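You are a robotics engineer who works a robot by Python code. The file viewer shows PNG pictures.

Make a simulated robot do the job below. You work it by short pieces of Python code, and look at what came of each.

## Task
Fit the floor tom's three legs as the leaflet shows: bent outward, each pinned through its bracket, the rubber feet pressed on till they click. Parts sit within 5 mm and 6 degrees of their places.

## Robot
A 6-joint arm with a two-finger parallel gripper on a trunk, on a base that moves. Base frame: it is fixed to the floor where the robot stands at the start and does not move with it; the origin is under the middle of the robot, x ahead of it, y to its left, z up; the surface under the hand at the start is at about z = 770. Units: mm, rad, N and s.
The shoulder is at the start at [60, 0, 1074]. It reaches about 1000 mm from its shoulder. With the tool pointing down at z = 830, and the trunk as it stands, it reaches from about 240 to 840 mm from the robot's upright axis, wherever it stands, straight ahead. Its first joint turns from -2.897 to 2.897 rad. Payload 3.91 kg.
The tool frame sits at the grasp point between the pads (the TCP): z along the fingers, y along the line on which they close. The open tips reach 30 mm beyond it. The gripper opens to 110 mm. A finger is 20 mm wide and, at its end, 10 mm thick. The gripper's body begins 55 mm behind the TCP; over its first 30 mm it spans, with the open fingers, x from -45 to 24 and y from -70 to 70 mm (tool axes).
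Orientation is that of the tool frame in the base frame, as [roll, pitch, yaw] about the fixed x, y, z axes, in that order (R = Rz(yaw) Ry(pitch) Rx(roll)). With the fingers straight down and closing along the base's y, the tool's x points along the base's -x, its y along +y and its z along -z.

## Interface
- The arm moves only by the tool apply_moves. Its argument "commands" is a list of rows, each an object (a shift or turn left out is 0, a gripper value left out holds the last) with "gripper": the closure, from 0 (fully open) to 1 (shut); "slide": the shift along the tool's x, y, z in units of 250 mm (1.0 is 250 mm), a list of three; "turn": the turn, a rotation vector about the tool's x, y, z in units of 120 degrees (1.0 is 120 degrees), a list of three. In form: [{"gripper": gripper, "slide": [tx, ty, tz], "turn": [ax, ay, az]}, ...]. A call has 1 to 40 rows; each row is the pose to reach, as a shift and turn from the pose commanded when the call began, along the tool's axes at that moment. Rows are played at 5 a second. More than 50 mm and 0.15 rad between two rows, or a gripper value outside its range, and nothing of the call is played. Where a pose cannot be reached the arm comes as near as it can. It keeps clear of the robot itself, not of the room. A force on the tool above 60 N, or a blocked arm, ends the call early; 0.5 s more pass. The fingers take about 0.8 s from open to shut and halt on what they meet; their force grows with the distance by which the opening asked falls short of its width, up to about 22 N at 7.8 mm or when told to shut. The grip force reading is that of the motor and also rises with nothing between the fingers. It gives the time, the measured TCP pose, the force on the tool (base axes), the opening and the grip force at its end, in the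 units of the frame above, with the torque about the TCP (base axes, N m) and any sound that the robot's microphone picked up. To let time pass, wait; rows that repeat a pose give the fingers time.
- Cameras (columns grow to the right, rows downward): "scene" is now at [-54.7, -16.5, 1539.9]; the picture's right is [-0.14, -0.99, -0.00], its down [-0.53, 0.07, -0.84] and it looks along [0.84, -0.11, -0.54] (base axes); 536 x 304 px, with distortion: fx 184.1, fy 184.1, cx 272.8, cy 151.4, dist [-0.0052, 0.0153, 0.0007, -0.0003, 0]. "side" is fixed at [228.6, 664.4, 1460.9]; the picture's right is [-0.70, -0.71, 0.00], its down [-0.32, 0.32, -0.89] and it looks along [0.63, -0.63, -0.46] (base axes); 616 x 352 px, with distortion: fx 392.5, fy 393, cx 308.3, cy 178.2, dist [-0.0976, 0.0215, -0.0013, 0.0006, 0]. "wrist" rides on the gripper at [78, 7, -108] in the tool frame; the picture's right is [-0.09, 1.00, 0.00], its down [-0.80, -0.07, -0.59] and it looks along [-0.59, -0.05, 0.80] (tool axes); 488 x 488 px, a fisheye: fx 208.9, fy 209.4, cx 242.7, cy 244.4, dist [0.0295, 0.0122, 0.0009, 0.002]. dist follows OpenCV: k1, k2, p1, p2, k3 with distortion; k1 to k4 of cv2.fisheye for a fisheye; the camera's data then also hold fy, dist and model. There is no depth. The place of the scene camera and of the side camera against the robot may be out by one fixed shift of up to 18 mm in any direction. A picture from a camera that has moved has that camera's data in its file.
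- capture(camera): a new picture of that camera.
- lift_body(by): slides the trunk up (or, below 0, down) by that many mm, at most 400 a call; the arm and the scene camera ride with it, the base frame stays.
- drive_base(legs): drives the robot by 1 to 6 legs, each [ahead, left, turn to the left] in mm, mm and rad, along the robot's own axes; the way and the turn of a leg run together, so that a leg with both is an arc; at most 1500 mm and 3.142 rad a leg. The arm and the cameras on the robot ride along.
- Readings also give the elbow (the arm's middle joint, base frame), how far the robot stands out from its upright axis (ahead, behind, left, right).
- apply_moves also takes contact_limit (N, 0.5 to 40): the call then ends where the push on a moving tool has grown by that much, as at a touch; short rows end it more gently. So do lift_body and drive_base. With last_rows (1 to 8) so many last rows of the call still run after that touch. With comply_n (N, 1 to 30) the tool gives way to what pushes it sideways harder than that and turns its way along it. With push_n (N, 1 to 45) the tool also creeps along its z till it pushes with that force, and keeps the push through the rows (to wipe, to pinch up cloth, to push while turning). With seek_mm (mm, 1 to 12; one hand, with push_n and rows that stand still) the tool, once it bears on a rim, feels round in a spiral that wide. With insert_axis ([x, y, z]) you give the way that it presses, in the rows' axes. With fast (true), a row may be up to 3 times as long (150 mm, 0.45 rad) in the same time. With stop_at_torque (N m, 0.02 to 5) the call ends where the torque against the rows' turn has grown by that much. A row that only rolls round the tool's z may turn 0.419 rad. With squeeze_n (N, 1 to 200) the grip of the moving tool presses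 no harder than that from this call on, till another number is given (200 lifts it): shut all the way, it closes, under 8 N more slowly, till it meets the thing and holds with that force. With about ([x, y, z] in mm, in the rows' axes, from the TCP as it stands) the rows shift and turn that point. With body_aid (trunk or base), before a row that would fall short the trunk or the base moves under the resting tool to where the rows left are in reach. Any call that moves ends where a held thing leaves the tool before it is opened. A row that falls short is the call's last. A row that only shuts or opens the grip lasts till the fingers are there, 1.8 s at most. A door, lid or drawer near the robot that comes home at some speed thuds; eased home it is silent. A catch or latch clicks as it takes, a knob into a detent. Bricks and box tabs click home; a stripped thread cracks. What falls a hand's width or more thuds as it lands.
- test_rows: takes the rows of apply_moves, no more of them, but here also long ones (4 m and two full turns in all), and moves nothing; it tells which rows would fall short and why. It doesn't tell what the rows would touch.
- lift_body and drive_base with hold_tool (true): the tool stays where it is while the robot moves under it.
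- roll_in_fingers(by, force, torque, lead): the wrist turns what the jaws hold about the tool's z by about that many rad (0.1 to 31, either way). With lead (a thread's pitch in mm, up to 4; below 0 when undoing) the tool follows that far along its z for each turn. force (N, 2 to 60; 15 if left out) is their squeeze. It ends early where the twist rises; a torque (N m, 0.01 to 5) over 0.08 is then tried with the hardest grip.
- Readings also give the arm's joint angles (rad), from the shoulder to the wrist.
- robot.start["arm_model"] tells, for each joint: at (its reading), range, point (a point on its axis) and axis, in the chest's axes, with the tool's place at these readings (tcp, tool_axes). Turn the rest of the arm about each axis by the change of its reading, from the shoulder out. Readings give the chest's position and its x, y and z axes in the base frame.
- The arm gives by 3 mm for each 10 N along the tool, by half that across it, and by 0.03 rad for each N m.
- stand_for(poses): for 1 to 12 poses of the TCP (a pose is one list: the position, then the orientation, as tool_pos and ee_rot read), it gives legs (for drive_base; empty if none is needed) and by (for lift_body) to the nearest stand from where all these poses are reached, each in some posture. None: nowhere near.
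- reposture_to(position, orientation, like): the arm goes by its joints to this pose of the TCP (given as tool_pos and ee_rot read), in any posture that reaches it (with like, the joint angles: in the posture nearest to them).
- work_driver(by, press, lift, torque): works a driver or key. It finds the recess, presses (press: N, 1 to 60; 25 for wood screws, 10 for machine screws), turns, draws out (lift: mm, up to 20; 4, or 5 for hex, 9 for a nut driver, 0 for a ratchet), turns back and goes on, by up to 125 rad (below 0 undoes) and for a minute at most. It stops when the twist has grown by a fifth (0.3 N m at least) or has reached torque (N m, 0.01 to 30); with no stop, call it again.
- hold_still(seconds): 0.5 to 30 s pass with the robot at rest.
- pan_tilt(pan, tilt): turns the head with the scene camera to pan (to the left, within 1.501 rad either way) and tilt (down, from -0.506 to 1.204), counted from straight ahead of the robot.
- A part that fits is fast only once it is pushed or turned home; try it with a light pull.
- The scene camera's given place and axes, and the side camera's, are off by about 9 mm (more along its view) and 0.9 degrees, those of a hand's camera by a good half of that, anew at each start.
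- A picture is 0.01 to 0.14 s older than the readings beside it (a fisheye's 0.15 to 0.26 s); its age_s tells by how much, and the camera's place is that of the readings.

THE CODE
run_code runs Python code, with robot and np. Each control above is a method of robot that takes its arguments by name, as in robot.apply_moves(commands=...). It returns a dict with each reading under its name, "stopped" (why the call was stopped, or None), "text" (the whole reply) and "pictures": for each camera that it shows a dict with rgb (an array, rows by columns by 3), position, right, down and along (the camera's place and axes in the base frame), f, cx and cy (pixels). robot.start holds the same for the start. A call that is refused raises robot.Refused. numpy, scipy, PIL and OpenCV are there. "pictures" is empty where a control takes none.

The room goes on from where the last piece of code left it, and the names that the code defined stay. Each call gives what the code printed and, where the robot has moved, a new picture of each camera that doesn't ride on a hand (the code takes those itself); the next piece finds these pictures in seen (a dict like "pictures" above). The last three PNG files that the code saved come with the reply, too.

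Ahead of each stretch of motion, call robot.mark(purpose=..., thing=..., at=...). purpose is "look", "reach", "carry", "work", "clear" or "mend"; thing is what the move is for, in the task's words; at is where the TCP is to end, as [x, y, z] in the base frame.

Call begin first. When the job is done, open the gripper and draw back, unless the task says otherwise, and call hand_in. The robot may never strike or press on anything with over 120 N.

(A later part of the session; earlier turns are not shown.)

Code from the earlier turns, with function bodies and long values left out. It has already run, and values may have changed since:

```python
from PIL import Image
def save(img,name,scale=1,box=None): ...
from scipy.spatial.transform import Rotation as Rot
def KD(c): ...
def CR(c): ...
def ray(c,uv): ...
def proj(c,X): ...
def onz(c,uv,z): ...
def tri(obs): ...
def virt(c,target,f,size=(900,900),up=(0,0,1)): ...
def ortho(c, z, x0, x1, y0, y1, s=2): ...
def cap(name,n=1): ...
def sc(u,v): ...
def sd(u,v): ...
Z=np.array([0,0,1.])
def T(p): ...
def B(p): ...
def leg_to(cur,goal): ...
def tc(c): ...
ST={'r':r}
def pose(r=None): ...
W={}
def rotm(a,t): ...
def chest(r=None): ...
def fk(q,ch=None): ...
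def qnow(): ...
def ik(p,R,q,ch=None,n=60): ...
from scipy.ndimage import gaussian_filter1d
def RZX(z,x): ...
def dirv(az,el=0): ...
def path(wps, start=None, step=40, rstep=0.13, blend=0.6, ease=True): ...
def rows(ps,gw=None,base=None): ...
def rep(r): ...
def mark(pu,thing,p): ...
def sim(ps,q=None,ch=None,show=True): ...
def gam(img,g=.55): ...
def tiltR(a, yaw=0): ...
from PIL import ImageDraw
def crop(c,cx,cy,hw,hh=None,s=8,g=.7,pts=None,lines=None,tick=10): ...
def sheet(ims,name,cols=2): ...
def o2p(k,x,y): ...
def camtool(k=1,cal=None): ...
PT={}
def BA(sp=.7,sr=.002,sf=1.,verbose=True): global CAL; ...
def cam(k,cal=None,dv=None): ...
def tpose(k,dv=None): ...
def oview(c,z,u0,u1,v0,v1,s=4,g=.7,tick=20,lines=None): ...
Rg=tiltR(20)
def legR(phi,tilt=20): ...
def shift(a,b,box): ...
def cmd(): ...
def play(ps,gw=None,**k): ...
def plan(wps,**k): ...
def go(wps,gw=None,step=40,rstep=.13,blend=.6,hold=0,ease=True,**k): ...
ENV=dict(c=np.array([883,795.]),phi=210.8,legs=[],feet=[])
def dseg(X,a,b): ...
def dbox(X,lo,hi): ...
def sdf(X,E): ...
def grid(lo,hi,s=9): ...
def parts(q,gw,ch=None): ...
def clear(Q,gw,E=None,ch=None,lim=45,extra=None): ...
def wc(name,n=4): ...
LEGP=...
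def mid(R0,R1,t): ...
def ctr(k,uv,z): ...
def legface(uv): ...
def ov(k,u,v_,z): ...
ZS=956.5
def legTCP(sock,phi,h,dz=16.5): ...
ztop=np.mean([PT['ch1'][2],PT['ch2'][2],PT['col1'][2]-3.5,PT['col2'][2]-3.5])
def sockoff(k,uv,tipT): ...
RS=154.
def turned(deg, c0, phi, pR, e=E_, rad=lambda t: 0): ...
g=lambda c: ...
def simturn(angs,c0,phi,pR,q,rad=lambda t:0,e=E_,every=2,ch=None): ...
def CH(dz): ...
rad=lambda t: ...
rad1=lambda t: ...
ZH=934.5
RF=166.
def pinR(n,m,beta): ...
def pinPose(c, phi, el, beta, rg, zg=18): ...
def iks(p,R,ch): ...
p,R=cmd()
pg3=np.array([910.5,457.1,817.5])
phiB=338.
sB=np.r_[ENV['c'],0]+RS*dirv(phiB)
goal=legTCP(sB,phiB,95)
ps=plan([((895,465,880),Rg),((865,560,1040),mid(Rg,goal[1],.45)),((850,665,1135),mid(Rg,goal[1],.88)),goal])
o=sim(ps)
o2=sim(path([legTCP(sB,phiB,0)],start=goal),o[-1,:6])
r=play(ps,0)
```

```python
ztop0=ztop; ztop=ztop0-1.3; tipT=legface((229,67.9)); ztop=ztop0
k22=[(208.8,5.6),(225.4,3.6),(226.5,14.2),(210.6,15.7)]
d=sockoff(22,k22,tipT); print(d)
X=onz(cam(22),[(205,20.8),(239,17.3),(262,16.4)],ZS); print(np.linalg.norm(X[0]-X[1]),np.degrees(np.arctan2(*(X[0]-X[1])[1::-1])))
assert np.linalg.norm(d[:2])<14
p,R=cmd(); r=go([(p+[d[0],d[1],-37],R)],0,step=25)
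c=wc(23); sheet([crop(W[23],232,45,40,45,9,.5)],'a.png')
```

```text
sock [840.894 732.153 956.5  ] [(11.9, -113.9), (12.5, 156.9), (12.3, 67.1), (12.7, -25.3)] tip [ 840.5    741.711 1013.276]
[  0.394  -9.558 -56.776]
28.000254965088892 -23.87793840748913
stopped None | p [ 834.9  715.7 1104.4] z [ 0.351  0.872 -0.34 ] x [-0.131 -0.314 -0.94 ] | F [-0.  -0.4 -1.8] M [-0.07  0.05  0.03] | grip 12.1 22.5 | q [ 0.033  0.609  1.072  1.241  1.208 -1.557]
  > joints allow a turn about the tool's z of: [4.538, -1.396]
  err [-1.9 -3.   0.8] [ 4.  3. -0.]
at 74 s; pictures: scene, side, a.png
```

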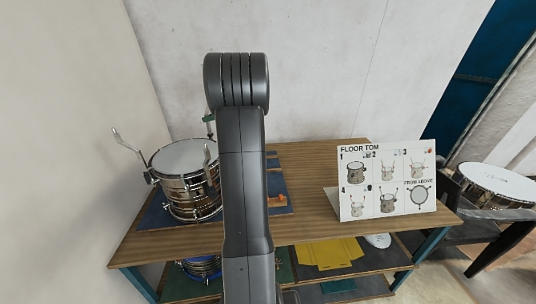

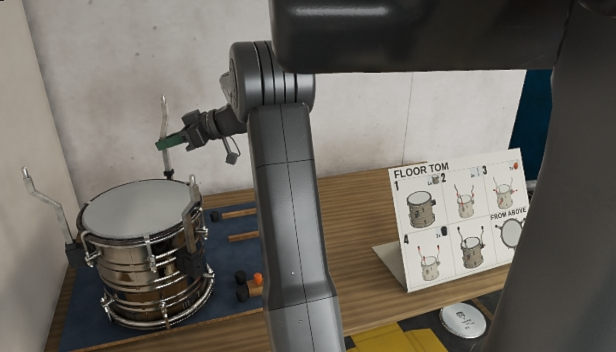

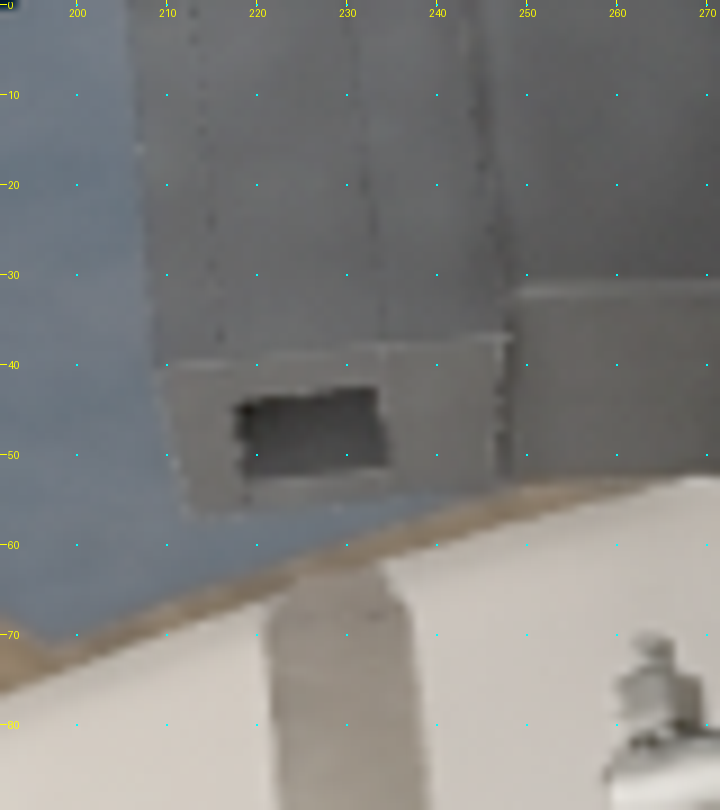

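```python
k23=[(217.2,43.9),(233.6,42.3),(234.6,51.2),(218.8,52.7)]
d=sockoff(23,k23,tipT); print(d,'rad',d@dirv(337),'tan',d@dirv(67))
X=onz(cam(23),[(208.4,40.4),(247.4,36.8)],ZS); L=np.linalg.norm(X[0]-X[1]); print(L,np.degrees(np.arctan2(*(X[0]-X[1])[1::-1])))
d=d+dirv(67)*np.clip(.6*(28/L-1)*125,-1.5,1.5); print(d); assert np.linalg.norm(d[:2])<6
p,R=cmd(); R=rotm(Z,np.radians(-1))@R; p1=p+[d[0],d[1],-8]
ps=[(p1,R)]+[(p1-Z*d,R) for d in np.linspace(5,55,11)]
r=play(ps,0,contact_limit=9)
c=wc(24); save(c['rgb'],'w.png',2)
```

```text
sock [840.448 728.786 956.5  ] [(12.2, -113.3), (11.9, 155.9), (12.2, 68.4), (12.3, -24.3)] tip [841.403 733.028 976.619]
[ -0.955  -4.242 -20.119] rad 0.7781061638395836 tan -4.278360490851159
27.48794450969766 -23.996724863352146
[ -0.41   -2.956 -20.119]
stopped stopped in row 12: the force on the tool changed by as much as was asked; the commanded pose now lies on the row's line, as far along as the tool got | p [ 835.3  713.9 1045.1] z [ 0.365  0.869 -0.335] x [-0.135 -0.307 -0.942] | F [-2.3  2.1  0.1] M [0.13 0.22 0.  ] | grip 12.1 21.8 | q [ 0.042  0.67   1.148  1.302  1.164 -1.698]
  > joints allow a turn about the tool's z of: [4.712, -1.222]
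  > stopped in row 12: the force on the tool changed by as much as was asked; the commanded pose now lies on the row's line, as far along as the tool got
  err [-1.1 -1.8  4.5] [9. 2. 2.]
at 78 s; pictures: scene, side, w.png
```

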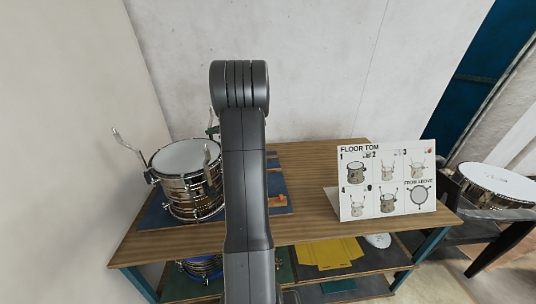

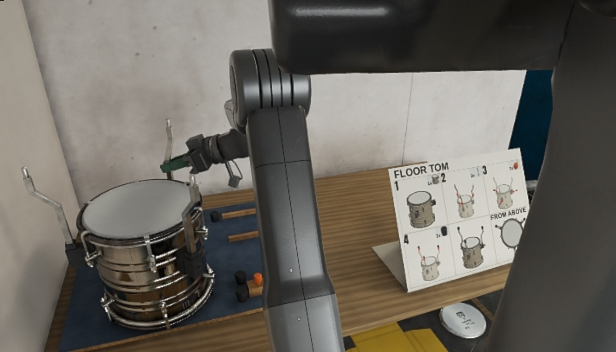

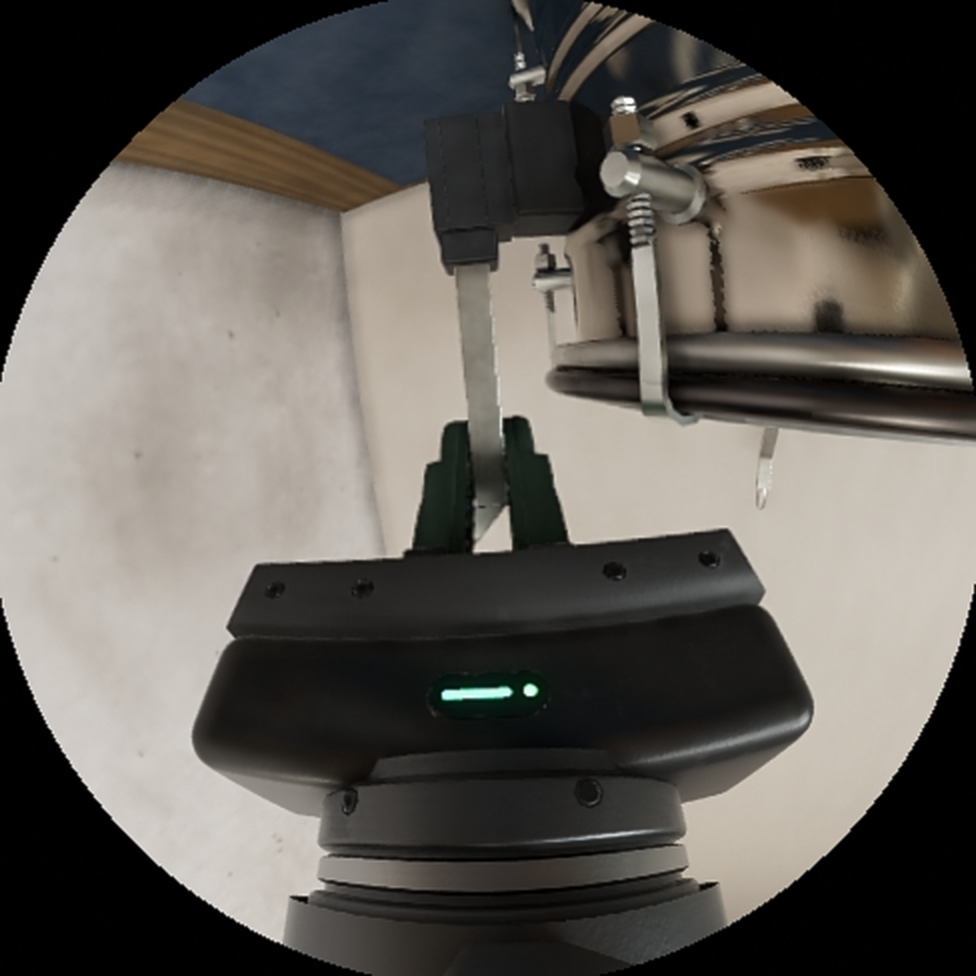

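```python
ST['cmd']=(np.r_[ps[-1][0][:2],1044.0]+[-.8,-1,.5],ps[-1][1])
ENV.update(c=np.array([701,793.5]),phi=96.,legs='ABC')
ims=[]
for k,n in((19,'pin1'),(8,'pin1'),(3,'pin2'),(19,'footF'),(3,'footM'),(18,'footM')):
    c=cam(k); t=PT[n]-11*Z; D=np.linalg.norm(t-c['position']); vv=virt(c,t,8*D,(400,440)); im=Image.fromarray(gam(vv['rgb'])); d=ImageDraw.Draw(im)
    for rr,zz in(((8.5,0),(8.5,-12),(6,-22)) if 'pin' in n else ((12,0),(10,-26))):
        d.line([tuple(p) for p in proj(vv,[PT[n]+zz*Z+rr*dirv(a) for a in range(0,361,15)])],fill='cyan')
    d.text((5,5),f'{k} {n} el {np.degrees(np.arcsin(-vv["along"][2])):.0f}',fill='yellow'); ims.append(im)
sheet(ims,'a.png',3)
print({n:PT[n].round(1) for n in PT if n[:3] in('pin','blk','foo','mat','hol')})
```

```text
{'pin3': array([627.3, 447.6, 828.4]), 'pin2': array([627.2, 507.8, 828.3]), 'pin1': array([627. , 567.9, 828.1]), 'blkFR': array([610.5, 420.8, 795.3]), 'blkBR': array([643.3, 423.5, 805.7]), 'blkFL': array([611.9, 593.6, 805. ]), 'blkBL': array([642.8, 593. , 806.5]), 'footF': array([609.7, 610.1, 807.7]), 'footM': array([669.2, 601.8, 807.9]), 'matFR': array([573.7, 403.8, 782.1]), 'matBR': array([1042.4,  402.8,  778.6]), 'holeA': array([744.6, 712.5, 937.3])}
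at 78 s; pictures: a.png
```

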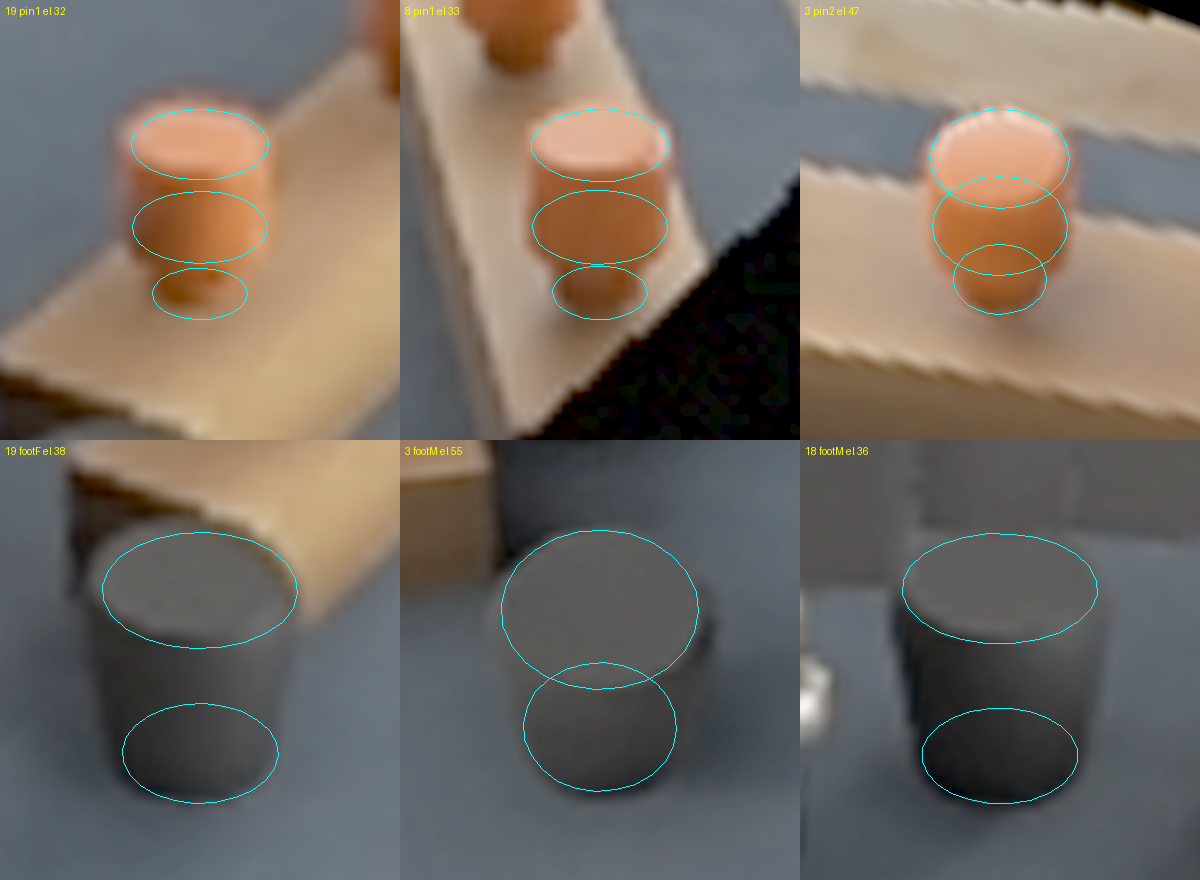

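```python
def pickPin(P,az,beta,zg=20,zz=823):
    R=pinR(-Z,dirv(az),beta); return np.r_[P[:2],zz]-zg*R[:,2],R
phiB=336.
pB,RB=cmd()
for az in(240,300,320):
    pp,Rp=pickPin(PT['pin3'],az,60)
    ps=plan([(pB-55*RB[:,2],RB),((pp+pB)/2+[10,-40,70],mid(RB,Rp,.5)),(pp-30*Rp[:,2]+35*Z,Rp),(pp,Rp)]); print('az',az,len(ps)); o=sim(ps); clear(o,42)
    ins=pinPose(ENV['c'],phiB,-8,60,RF+17+45,20)
    ps2=path([(pp+45*Z,Rp),((790,570,935),mid(Rp,ins[1],.6)),ins],start=(pp,Rp)); o2=sim(ps2,o[-1,:6]); clear(o2,18); print(len(ps2))
```

```text
az 240 29
[[ 0.06  0.66  1.16  1.29  1.18 -1.7   0.  ]
 [ 0.16  0.62  1.19  1.26  1.29 -1.95  0.  ]
 [ 0.22  0.62  1.22  1.22  1.35 -2.36  0.  ]
 [ 0.28  0.62  1.25  1.17  1.39 -2.78  0.  ]
 [ 0.34  0.61  1.29  1.12  1.42 -3.    0.19]
 [ 0.41  0.61  1.35  1.09  1.42 -3.    0.65]
 [ 0.49  0.61  1.43  1.06  1.4  -3.    1.14]
 [ 0.57  0.64  1.51  1.05  1.38 -3.    1.64]
 [ 0.67  0.68  1.56  1.04  1.37 -3.    2.14]
 [ 0.7   0.79  1.6   1.08  1.31 -3.    2.51]] [ 0.68  0.82  1.6   1.1   1.29 -3.    2.53] max e 2.5329 max dq [0.04 0.05 0.03 0.03 0.04 0.14]
  clear: wrist-leaflet -18@26, fore-leaflet -12@26, fing-pins -12@28, fing-drum 6@0, fing-legB 8@0, cam-leaflet 11@25, fing-lug 12@3, fing-table 14@28, body-drum 22@0, cam-table 32@28, body-lug 34@0, body-table 38@28, body-pins 42@28
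[[ 0.68  0.78  1.6   1.09  1.3  -3.    2.5 ]
 [ 0.66  0.74  1.59  1.08  1.33 -3.    2.4 ]
 [ 0.6   0.73  1.53  1.06  1.38 -3.    2.24]
 [ 0.54  0.75  1.46  1.06  1.43 -3.    2.07]
 [ 0.49  0.79  1.39  1.06  1.49 -3.    1.9 ]
 [ 0.44  0.82  1.3   1.08  1.55 -3.    1.74]
 [ 0.39  0.86  1.22  1.11  1.61 -3.    1.58]
 [ 0.35  0.91  1.13  1.15  1.67 -3.    1.42]
 [ 0.31  0.96  1.03  1.21  1.73 -3.    1.26]
 [ 0.28  1.02  0.94  1.27  1.78 -3.    1.1 ]
 [ 0.24  1.09  0.84  1.35  1.81 -3.    0.94]
 [ 0.21  1.16  0.73  1.43  1.83 -3.    0.78]
 [ 0.18  1.23  0.62  1.52  1.85 -3.    0.62]
 [ 0.15  1.29  0.53  1.6   1.85 -3.    0.48]
 [ 0.14  1.32  0.48  1.64  1.84 -3.    0.41]] [ 0.14  1.32  0.48  1.64  1.84 -3.    0.41] max e 2.4964 max dq [0.06 0.07 0.11 0.09 0.06 0.  ]
  clear: fing-pins -14@0, wrist-leaflet -3@0, fore-leaflet 1@0, cam-leaflet 28@0, fing-table 34@0, body-pins 35@3, fing-brB 38@12
15
az 300 26
[[ 0.06  0.66  1.16  1.29  1.18 -1.7   0.  ]
 [ 0.15  0.6   1.19  1.17  1.24 -1.46  0.  ]
 [ 0.17  0.58  1.2   1.    1.29 -1.06  0.  ]
 [ 0.21  0.6   1.17  0.85  1.41 -0.69  0.  ]
 [ 0.25  0.65  1.12  0.74  1.55 -0.36  0.  ]
 [ 0.3   0.72  1.11  0.66  1.68 -0.09  0.  ]
 [ 0.35  0.81  1.09  0.6   1.81  0.17  0.  ]
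 [ 0.41  0.92  1.07  0.57  1.93  0.42  0.  ]
 [ 0.44  1.02  1.12  0.55  1.91  0.53  0.  ]] [0.43 1.03 1.14 0.55 1.87 0.52 0.  ] max e 0.0 max dq [0.04 0.04 0.04 0.06 0.05 0.13]
  clear: wrist-leaflet -9@23, fing-pins -8@25, fing-drum 6@0, fing-legB 8@0, fing-lug 19@3, body-drum 22@0, fing-table 27@25, body-lug 35@0, body-table 40@25, body-pins 44@25
[[0.43 1.01 1.14 0.55 1.9  0.54 0.  ]
 [0.4  0.99 1.07 0.63 2.01 0.75 0.01]
 [0.35 1.05 0.95 0.8  2.01 1.11 0.15]
 [0.31 1.11 0.83 0.99 2.01 1.49 0.23]
 [0.28 1.15 0.73 1.2  2.01 1.88 0.23]
 [0.24 1.2  0.65 1.38 2.01 2.24 0.15]
 [0.19 1.26 0.57 1.52 2.01 2.55 0.  ]
 [0.15 1.31 0.5  1.62 1.88 2.81 0.  ]] [0.14 1.32 0.48 1.64 1.84 2.87 0.  ] max e 0.2383 max dq [0.03 0.03 0.06 0.1  0.07 0.2 ]
  clear: fing-pins -6@0, wrist-leaflet 0@0, fing-brB 41@13, fing-table 42@0
16
az 320 25
[[ 0.06  0.66  1.16  1.29  1.18 -1.7   0.  ]
 [ 0.14  0.6   1.19  1.13  1.24 -1.45  0.  ]
 [ 0.15  0.58  1.17  0.9   1.31 -1.05  0.  ]
 [ 0.17  0.61  1.12  0.72  1.45 -0.7   0.  ]
 [ 0.2   0.68  1.06  0.58  1.63 -0.4   0.  ]
 [ 0.23  0.77  1.03  0.48  1.79 -0.15  0.  ]
 [ 0.27  0.88  1.    0.41  1.94  0.08  0.  ]
 [ 0.32  1.01  0.97  0.37  2.01  0.31  0.09]
 [ 0.32  1.08  1.07  0.35  1.99  0.34  0.  ]] [0.32 1.08 1.07 0.35 1.99 0.34 0.  ] max e 0.0924 max dq [0.04 0.04 0.05 0.08 0.06 0.14]
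  clear: fing-pins -11@24, fing-drum 6@0, fing-legB 8@0, fing-lug 17@3, body-drum 22@0, fing-table 27@24, body-lug 35@0, body-table 40@24
[[0.32 1.06 1.07 0.36 2.01 0.35 0.  ]
 [0.3  1.05 0.99 0.44 2.01 0.53 0.17]
 [0.28 1.12 0.83 0.63 2.01 0.89 0.36]
 [0.28 1.18 0.7  0.88 2.01 1.3  0.48]
 [0.27 1.22 0.61 1.13 2.01 1.72 0.49]
 [0.25 1.24 0.57 1.34 2.01 2.07 0.4 ]
 [0.22 1.27 0.55 1.48 2.01 2.36 0.23]
 [0.18 1.3  0.51 1.58 2.01 2.61 0.04]
 [0.15 1.32 0.48 1.63 1.88 2.82 0.  ]] [0.14 1.32 0.48 1.64 1.84 2.87 0.  ] max e 0.4978 max dq [0.02 0.03 0.08 0.13 0.07 0.21]
  clear: fing-pins -7@0, fing-table 41@0, fing-brB 41@15
18
at 78 s; pictures: none, as the robot has not moved
```

```python
def jplan(wps,start=None,q0=None,step=42,rstep=.14,qstep=.22,blend=.6,ch=None):
    # wps: (p,R) or (p,R,seed) or a joint vector
    start=start or cmd(); q=ik(*start,qnow() if q0 is None else q0,ch)[0]; Q=[q]
    for w_ in wps:
        if len(w_)==6: q=np.array(w_,float)
        else:
            q,e=ik(np.array(w_[0],float),w_[1],w_[2] if len(w_)>2 else q,ch); assert e<1e-3,('ik',w_[0],q,e)
        Q.append(q)
    D=np.concatenate([np.linspace(a,b,30,endpoint=False) for a,b in zip(Q,Q[1:])]+[[Q[-1]]])
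    def arc(D):
        F=[fk(q,ch)[:2] for q in D]
        return np.r_[0,np.cumsum([max(np.linalg.norm(b[0]-a[0])/step,Rot.from_matrix(a[1].T@b[1]).magnitude()/rstep,np.abs(qa-qb).max()/qstep,1e-6) for a,b,qa,qb in zip(F,F[1:],D,D[1:])])]
    s=arc(D);N=200;ss=np.linspace(0,s[-1],N);X=np.array([np.interp(ss,s,D[:,k]) for k in range(6)]).T
    if len(Q)>2: X=gaussian_filter1d(np.r_[2*X[0]-X[:0:-1],X,2*X[-1]-X[-2::-1]],min(blend/s[-1]*N,N/5),axis=0)[N-1:2*N-1]
    s=arc(X);n=1
    while True:
        wv=np.minimum(1,np.minimum(np.arange(1,n+1),np.arange(n,0,-1))/2.5)
        if wv.sum()>=s[-1]:break
        n+=1
    tt=np.cumsum(wv)/wv.sum()*s[-1]; Y=np.array([np.interp(tt,s,X[:,k]) for k in range(6)]).T
    ps=[fk(q,ch)[:2] for q in Y]; ps=[(p,Rot.from_matrix(R).as_matrix()) for p,R in ps]
    if len(wps[-1])!=6: ps[-1]=(np.array(wps[-1][0],float),wps[-1][1])
    return ps,Y
print('leaflet top',tri([(cam(1),(168,207)),(cam(6),(125,182)),(cam(8),(129,208))]))
_sdf=sdf
ENV['pins']=['pin1','pin2','pin3']; ENV['loose']=['footF','footM','footB']; PT['footB']=onz(cam(2),(267,229),808); print(PT['footB'])
def sdf(X,E):
    o=_sdf(X,E); o['pins']=dbox(X,(611,422,770),(644,594,807))
    for n in E['pins']: o[n]=dseg(X,PT[n]-5*Z,PT[n]-22*Z)-9
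    for n in E['loose']: o[n]=dseg(X,PT[n]-8*Z,PT[n]-26*Z)-13
    o['rack']=np.minimum(dbox(X,(842,404,770),(854,604,794)),dbox(X,(955,404,770),(972,604,794)))
    return o
pp,Rp=pickPin(PT['pin3'],222,60)
qp=[q for q in iks(pp,Rp,chest())]; print(qp); qp=[q for q in qp if q[4]>0 and q[5]>0][0]
ps,Y=jplan([(pB-60*RB[:,2],RB),(pp-25*Rp[:,2]+45*Z,Rp,qp)]); print(len(ps),Y[::4].round(2)); clear(Y,42)
print(np.array([p for p,R in ps]).round()[::3])
print(robot.test_rows(commands=rows(ps,42,cmd()))['text'])
ins=pinPose(ENV['c'],phiB,-8,60,RF+17+45,20)
ps2,Y2=jplan([(pp+45*Z,Rp),(*ins,[.14,1.32,.48,1.64,1.84,2.87])],start=(pp,Rp),q0=qp); print(len(ps2)); clear(Y2,18); clear(qp,42)
```

```text
leaflet top (array([ 664.582,  230.237, 1044.286]), [3.6016151190481067, 14.45269283461165, 12.416865236920843])
[962.949 623.676 808.   ]
[array([0.722, 0.753, 1.764, 1.328, 1.091, 0.714])]
27 [[ 0.07  0.66  1.16  1.29  1.18 -1.7 ]
 [ 0.22  0.62  1.25  1.27  1.24 -1.37]
 [ 0.32  0.61  1.35  1.26  1.23 -0.94]
 [ 0.42  0.61  1.45  1.25  1.21 -0.52]
 [ 0.53  0.61  1.54  1.25  1.19 -0.1 ]
 [ 0.63  0.61  1.64  1.24  1.18  0.32]
 [ 0.73  0.6   1.73  1.23  1.16  0.74]]
  clear: fing-drum 6@0, fing-legB 7@0, fore-leaflet 13@26, fing-lug 20@3, body-drum 23@0, wrist-leaflet 26@23, body-lug 36@0, fing-pin3 40@24
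[[ 830.  700. 1050.]
 [ 805.  631. 1046.]
 [ 788.  588. 1020.]
 [ 766.  550.  995.]
 [ 741.  515.  972.]
 [ 712.  485.  951.]
 [ 680.  460.  931.]
 [ 647.  441.  913.]
 [ 612.  426.  896.]]
would fall short: row 25, 26, 27 (row 25: joint 6 at its end (1 is at the shoulder); short by 6.0 mm and 2.374 rad; another posture of the arm reaches the last pose; with body_aid the robot looks for a place from which the rows are in reach)
16
  clear: fing-pin3 0@0, fore-leaflet 17@3, fing-pins 18@0, wrist-leaflet 22@3, fing-pin2 33@0, fing-table 43@0
  clear: fing-pins 2@0, fing-pin3 12@0, fore-leaflet 20@0, fing-pin2 21@0, fing-table 27@0, wrist-leaflet 39@0, body-table 43@0
at 78 s; pictures: scene, side
```

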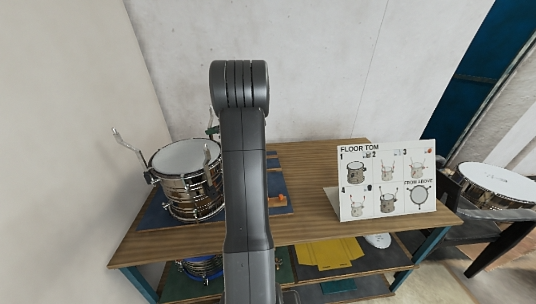

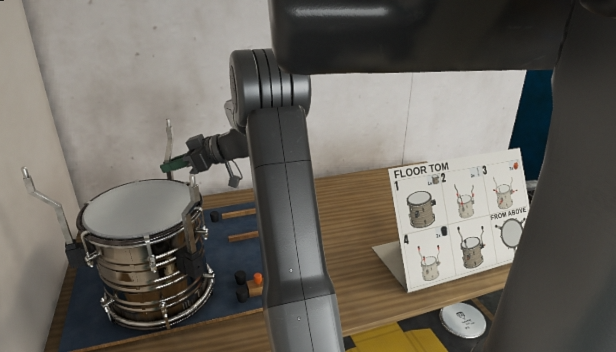

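```python
def rows(ps,gw=None,base=None):
    p0,R0=base or cmd(); out=[]; prev=np.zeros(3)
    for i,(p,R) in enumerate(ps):
        rv=Rot.from_matrix(R0.T@R).as_rotvec(); n=np.linalg.norm(rv)
        if n>1e-6: rv=min([rv,rv*(1-2*np.pi/n)],key=lambda a:np.linalg.norm(a-prev))
        prev=rv
        d=dict(slide=[float(a) for a in R0.T@(p-p0)/250],turn=[float(a) for a in rv/np.radians(120)])
        g=gw[i] if isinstance(gw,(list,np.ndarray)) else gw
        if g is not None: d['gripper']=float(np.clip(1-g/110,0,1))
        out.append(d)
    return out
def ok(ps):
    t=robot.test_rows(commands=rows(ps,None,cmd()))['text']; print(len(ps),'rows:',t); return 'every row' in t
pp,Rp=pickPin(PT['pin3'],216,60)
ps,Y=jplan([(pB-60*RB[:,2],RB),(pp-25*Rp[:,2]+35*Z,Rp,qp)],rstep=.135); clear(Y,42); print(Y[-1])
assert ok(ps)
mark('clear','leg',pB-60*RB[:,2]); r=play([cmd()],40)
mark('reach','pin',pp); r=play(ps,40)
c=wc(25); save(c['rgb'],'w.png',2)
sheet([crop(W[25],245,225,60,55,8,pts=proj(cam(25),[PT[n] for n in('pin3','pin2','pin1','blkBR','footM')]))],'a.png')
```

```text
clear: fing-drum 7@0, fing-legB 7@0, fing-lug 19@3, body-drum 23@0, fore-leaflet 25@27, fing-pin3 31@25, body-lug 36@0, wrist-leaflet 42@23
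[0.771 0.601 1.825 1.32  1.08  0.823]
28 rows: every row is in reach
stopped None | p [ 835.4  714.1 1045.5] z [ 0.367  0.865 -0.342] x [-0.13  -0.316 -0.94 ] | F [-0.2  0.1 -0.4] M [0. 0. 0.] | grip 39.7 0.1 | q [ 0.04   0.668  1.15   1.295  1.159 -1.703]
  > mean force: [0.13, 1.71, 0.23]
  > joints allow a turn about the tool's z of: [4.712, -1.222]
  err [-0.2 -0.6  1. ] [-1. -4.  1.]
stopped None | p [596.1 423.9 880.4] z [ 0.697  0.512 -0.503] x [0.405 0.297 0.864] | F [ 0.1 -0.  -0.6] M [-0.01 -0.03  0.  ] | grip 39.7 0.0 | q [0.77  0.599 1.822 1.312 1.082 0.829]
  > joints allow a turn about the tool's z of: [2.094, -3.84]
  err [ 0.3 -0.8 -0.1] [-2.  3.  5.]
at 84 s; pictures: scene, side, w.png, a.png
```

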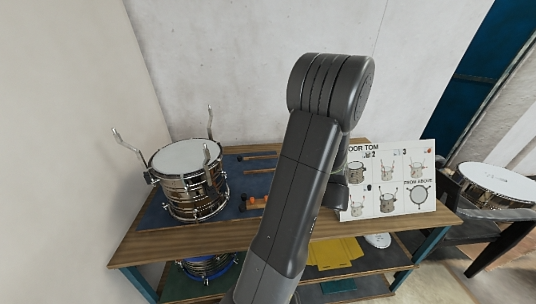

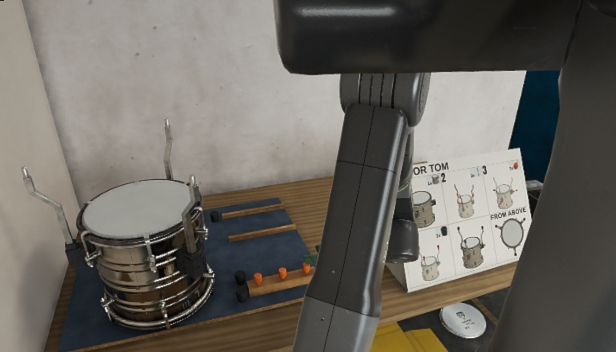

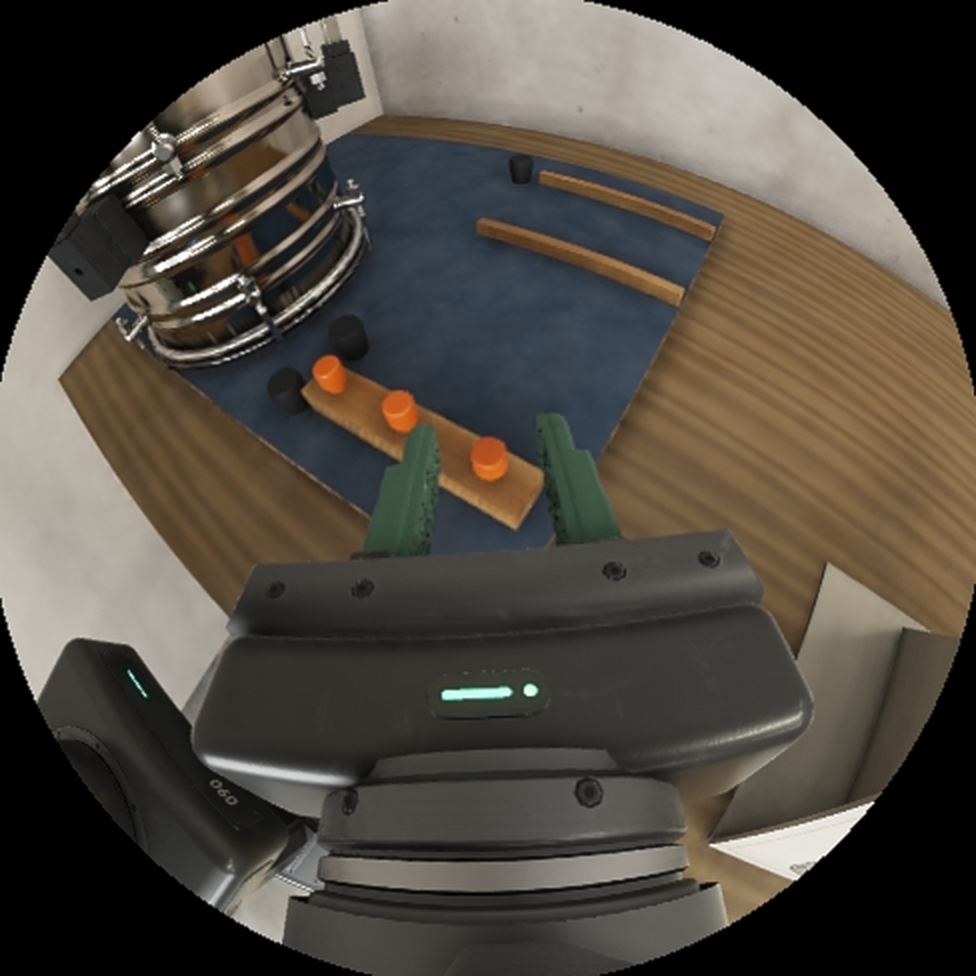

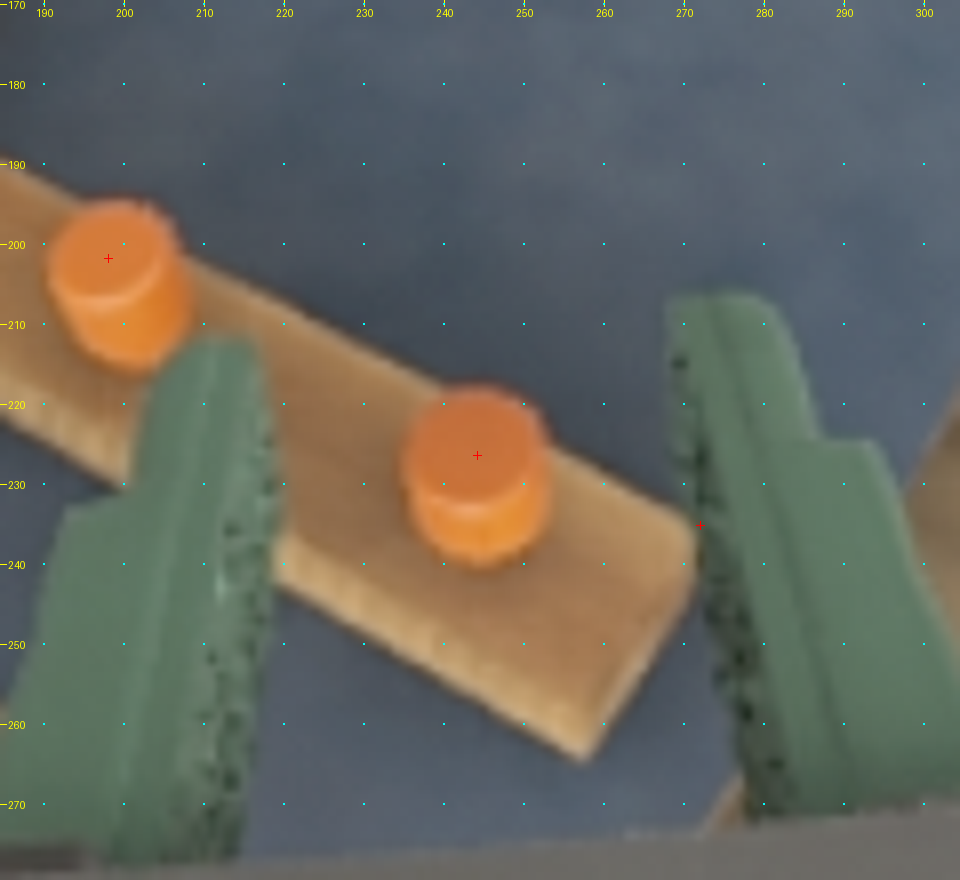

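```python
r=go([(pp+[.4,.3,.5],Rp)],40,step=22)
c=wc(26)
def circ(P,r,ax=Z):
    a=np.cross(ax,[.3,.5,.81]);a/=np.linalg.norm(a);b=np.cross(ax,a);return [P+r*(np.cos(t)*a+np.sin(t)*b) for t in np.linspace(0,2*np.pi,30)]
ct=camtool(); dT=np.array([-np.sin(np.pi/3),0,np.cos(np.pi/3)]); topT=np.array([0,0,20])-5*dT
sheet([crop(W[26],245,225,45,45,9,pts=proj(cam(26),[PT['pin3']]),lines=[proj(ct,circ(topT,8.7,dT))])],'a.png'); print(proj(ct,topT))
```

```text
stopped None | p [612.8 436.5 833.2] z [ 0.697  0.513 -0.502] x [0.406 0.296 0.865] | F [-0.4 -0.2 -0.5] M [0.05 0.   0.02] | grip 39.7 0.0 | q [0.73  0.731 1.815 1.41  1.033 0.695]
  > joints allow a turn about the tool's z of: [2.269, -3.665]
  err [-0.9 -1.2 -0.3] [0. 3. 5.]
[[243.104 222.972]]
at 86 s; pictures: scene, side, a.png
```

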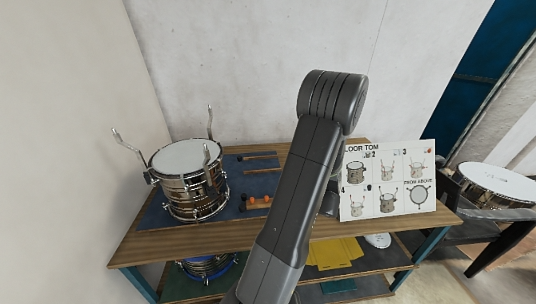

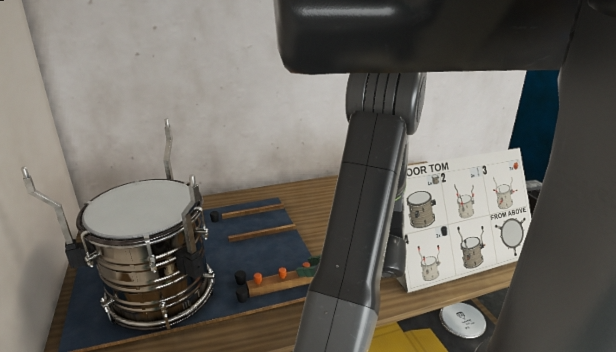

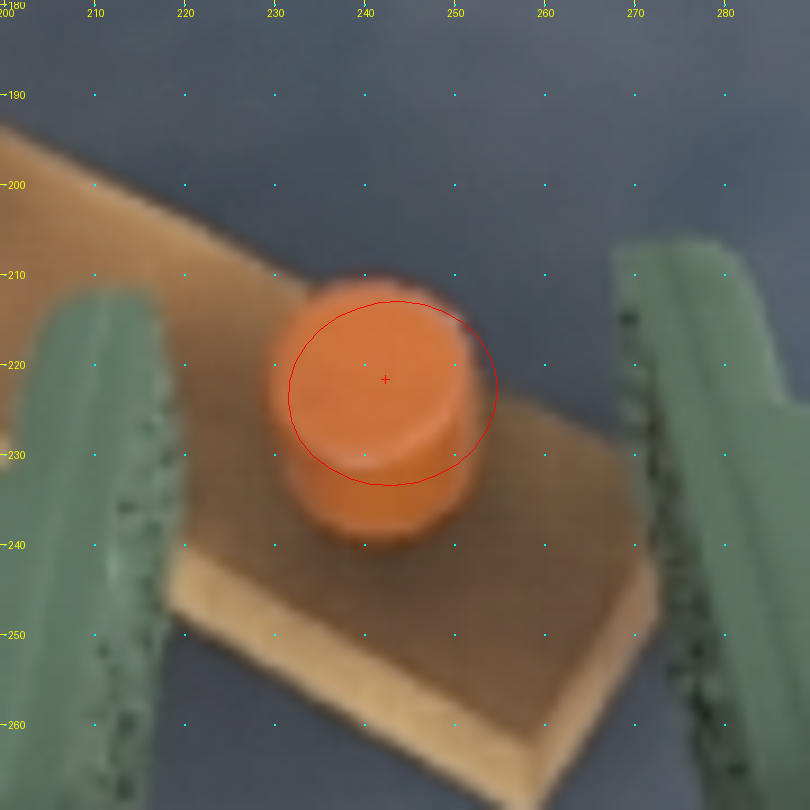

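```python
X=onz(cam(26),(240.7,221),828.3); tp,tR=tpose(26); d=X-(tp+tR@topT); d[2]=0; print(d)
p1=cmd()[0]+d
r=play([(p1,Rp),(p1,Rp)],[40,0])
c=wc(27)
assert 15<r['grip_width']<20
mark('carry','pin',pinPose(ENV['c'],phiB,-8,60,RF+17,20)[0])
r=go([(p1+40*Z,Rp)],0,step=14)
c=wc(28)
sheet([crop(W[k],245,235,40,45,8,lines=[proj(ct,circ(topT,8.7,dT))],pts=proj(ct,[topT+dT*a for a in(22,45)])) for k in(27,28)],'a.png')
```

```text
[0.377 2.373 0.   ]
stopped None | p [613.7 439.3 833.2] z [ 0.696  0.516 -0.499] x [0.404 0.294 0.866] | F [ 0.  -1.   1.4] M [0.03 0.   0.03] | grip 16.5 22.1 | q [0.723 0.731 1.819 1.417 1.03  0.691]
  > joints allow a turn about the tool's z of: [2.269, -3.665]
  err [-0.4 -0.8 -0.3] [4. 2. 7.]
stopped None | p [613.6 439.9 872.7] z [ 0.696  0.514 -0.502] x [0.406 0.295 0.865] | F [ 0.7  0.4 -0.2] M [ 0.02 -0.    0.  ] | grip 16.5 21.8 | q [0.714 0.618 1.819 1.358 1.044 0.824]
  > joints allow a turn about the tool's z of: [2.094, -3.84]
  err [-0.5 -0.2 -0.8] [1. 4. 5.]
at 88 s; pictures: scene, side, a.png
```

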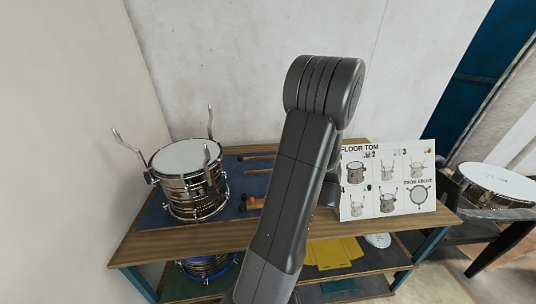

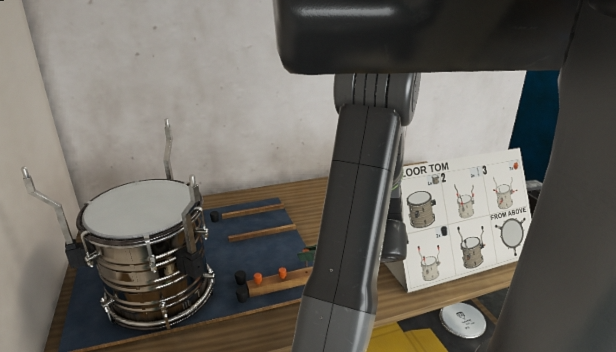

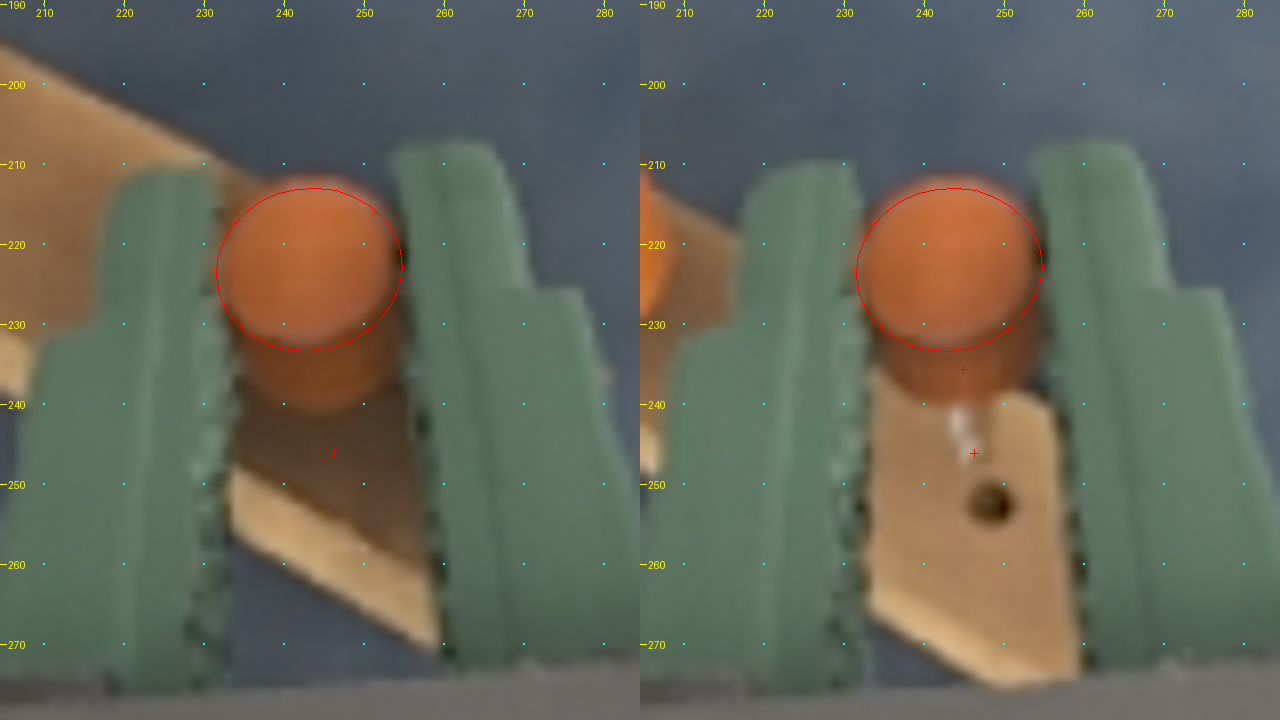

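```python
ENV['pins']=['pin1','pin2']
PINP=np.array([topT+dT*a for a in(5,20,30,38,45)])
ins=pinPose(ENV['c'],phiB,-8,60,RF+17+44,20)
ps,Y=jplan([(*ins,[.14,1.32,.48,1.64,1.84,2.87])],rstep=.135); clear(Y,17,extra=(PINP,3)); print(Y[-1],np.array([p for p,R in ps]).round()[::3])
fin=pinPose(ENV['c'],phiB,-8,60,RF+17,20)
assert ok(ps+path([fin],start=ins))
r=play(ps,0)
c=wc(29); save(c['rgb'],'w.png',2)
def holeP(c,phi): return np.r_[c[:2],ZH]+RF*dirv(phi)
def brlines(c,phi):
    h=holeP(c,phi);t=dirv(phi+90);n=-dirv(phi);w_=11.5
    f=[h+w_*t+22*Z,h-w_*t+22*Z,h-w_*t-26*Z,h+w_*t-26*Z,h+w_*t+22*Z]; return [f,[f[1],f[1]+28*n,f[2]+28*n,f[2]]]
sheet([crop(W[29],245,240,40,40,11,.5,pts=proj(cam(29),[holeP(ENV['c'],phiB)]))],'a.png')
```

```text
clear: held-pins 17@0, held-brB 22@15, fore-leaflet 26@3, held-legB 30@15, wrist-leaflet 34@3, fing-pin2 41@0, held-table 42@0
[0.139 1.317 0.48  1.635 1.843 2.869] [[629. 440. 876.]
 [728. 458. 896.]
 [813. 501. 915.]
 [871. 561. 927.]
 [903. 630. 933.]
 [911. 681. 932.]]
19 rows: every row is in reach
stopped None | p [911.  680.8 929.6] z [-0.106  0.987  0.12 ] x [0.993 0.099 0.069] | F [-0.2 -0.3 -0.4] M [-0.01  0.04 -0.04] | grip 16.5 21.5 | q [0.138 1.309 0.501 1.63  1.841 2.854]
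  > joints allow a turn about the tool's z of: [0.0, -5.76]
  err [ 0.4 -0.6 -2.5] [-0.  1. -1.]
at 92 s; pictures: scene, side, w.png, a.png
```

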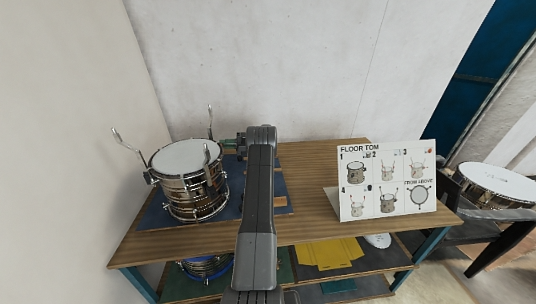

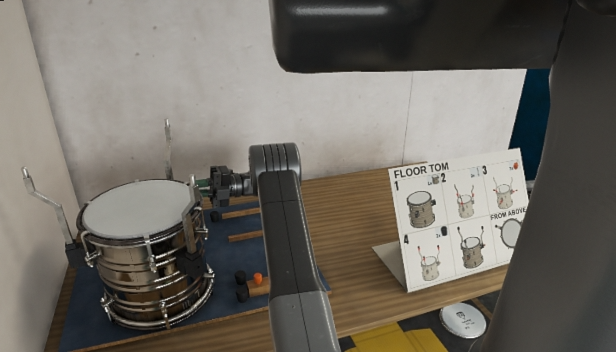

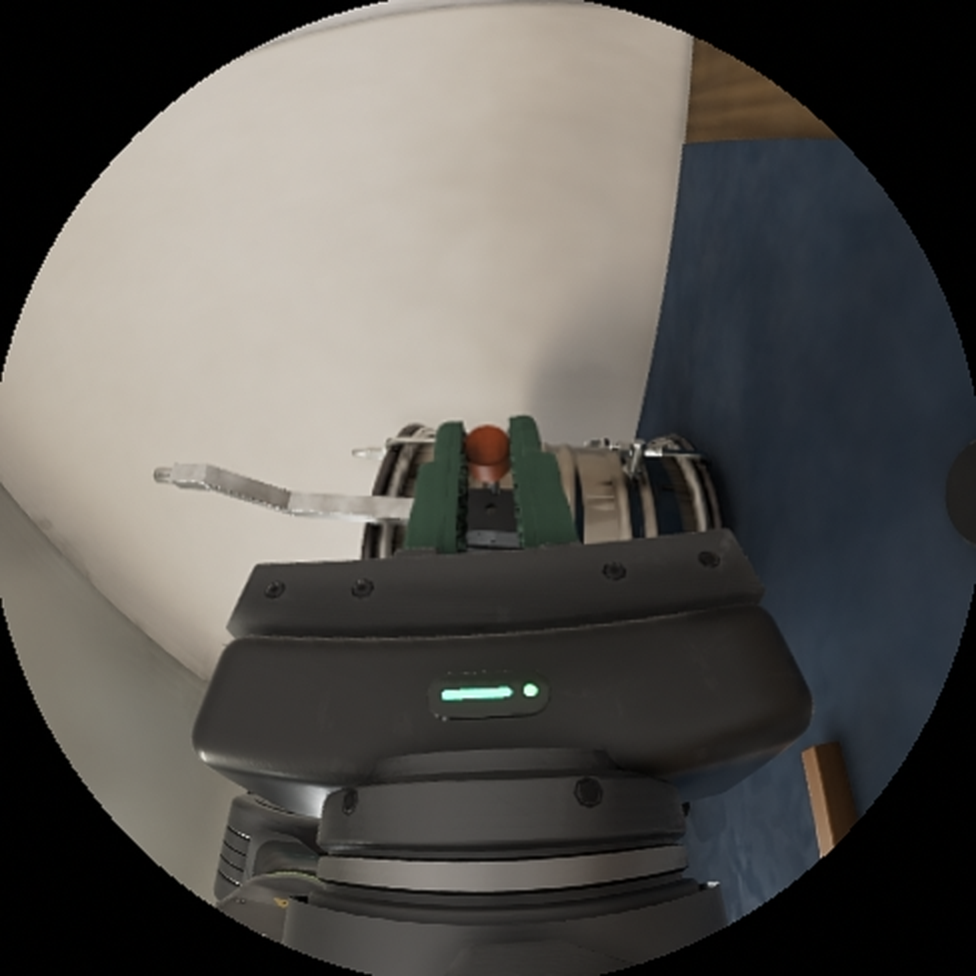

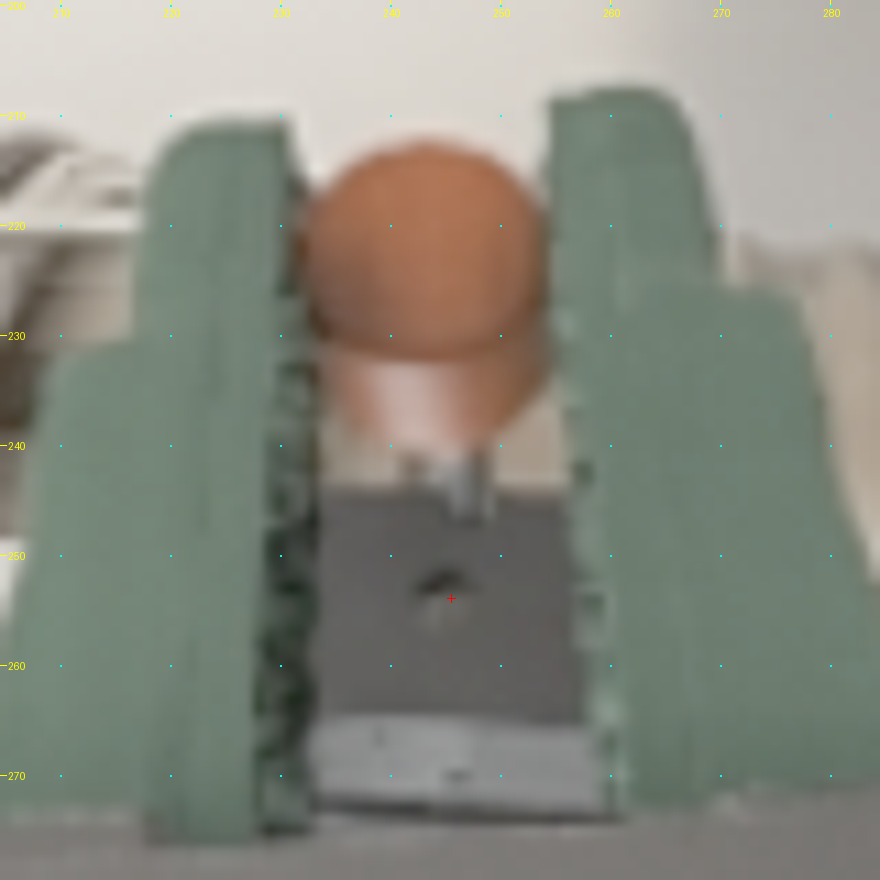

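```python
def stretch(c,lo,hi):
    c=dict(c); c['rgb']=np.clip((c['rgb'].astype(float)-lo)/(hi-lo)*255,0,255).astype(np.uint8); return c
def onplane(c,uv,P,n):
    d=ray(c,uv)[0]; return c['position']+d*((P-c['position'])@n)/(d@n)
def pinoff(k,uvh,uvt,c,phi,La=44):
    n=-dirv(phi); H=onplane(cam(k),uvh,holeP(c,phi),n); tp,tR=tpose(k)
    tip=tp+tR@onplane(ct,uvt,topT+La*dT,dT); d=H-tip
    print('hole',H.round(1),'gap',(d@n).round(1),'tan',(d@dirv(phi+90)).round(2),'z',d[2].round(2),'axis',tR@dT,n); return d-n*(d@n),d@n,n
c=wc(29,10)
d,gap,n=pinoff(29,(245,254.2),(246.3,245.2),ENV['c'],phiB)
r=go([(cmd()[0]+d+n*(gap-7),cmd()[1])],0,step=14)
c=wc(30,10)
sheet([crop(stretch(W[k],0,90),245,248,25,25,14,1,pts=proj(cam(k),[holeP(ENV['c'],phiB)]),tick=5) for k in(29,30)],'a.png')
```

```text
hole [852.5 725.6 935. ] gap 22.2 tan -0.87 z 2.49 axis [-0.913  0.407  0.   ] [-0.914  0.407 -0.   ]
stopped None | p [896.6 688.  935.1] z [-0.109  0.987  0.122] x [0.993 0.101 0.069] | F [ 0.1  0.5 -0.7] M [-0.03 -0.04  0.04] | grip 16.5 21.8 | q [0.131 1.272 0.574 1.621 1.838 2.815]
  > joints allow a turn about the tool's z of: [0.175, -5.76]
  err [0.3 1.2 0.5] [2. 1. 1.]
at 93 s; pictures: scene, side, a.png
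```

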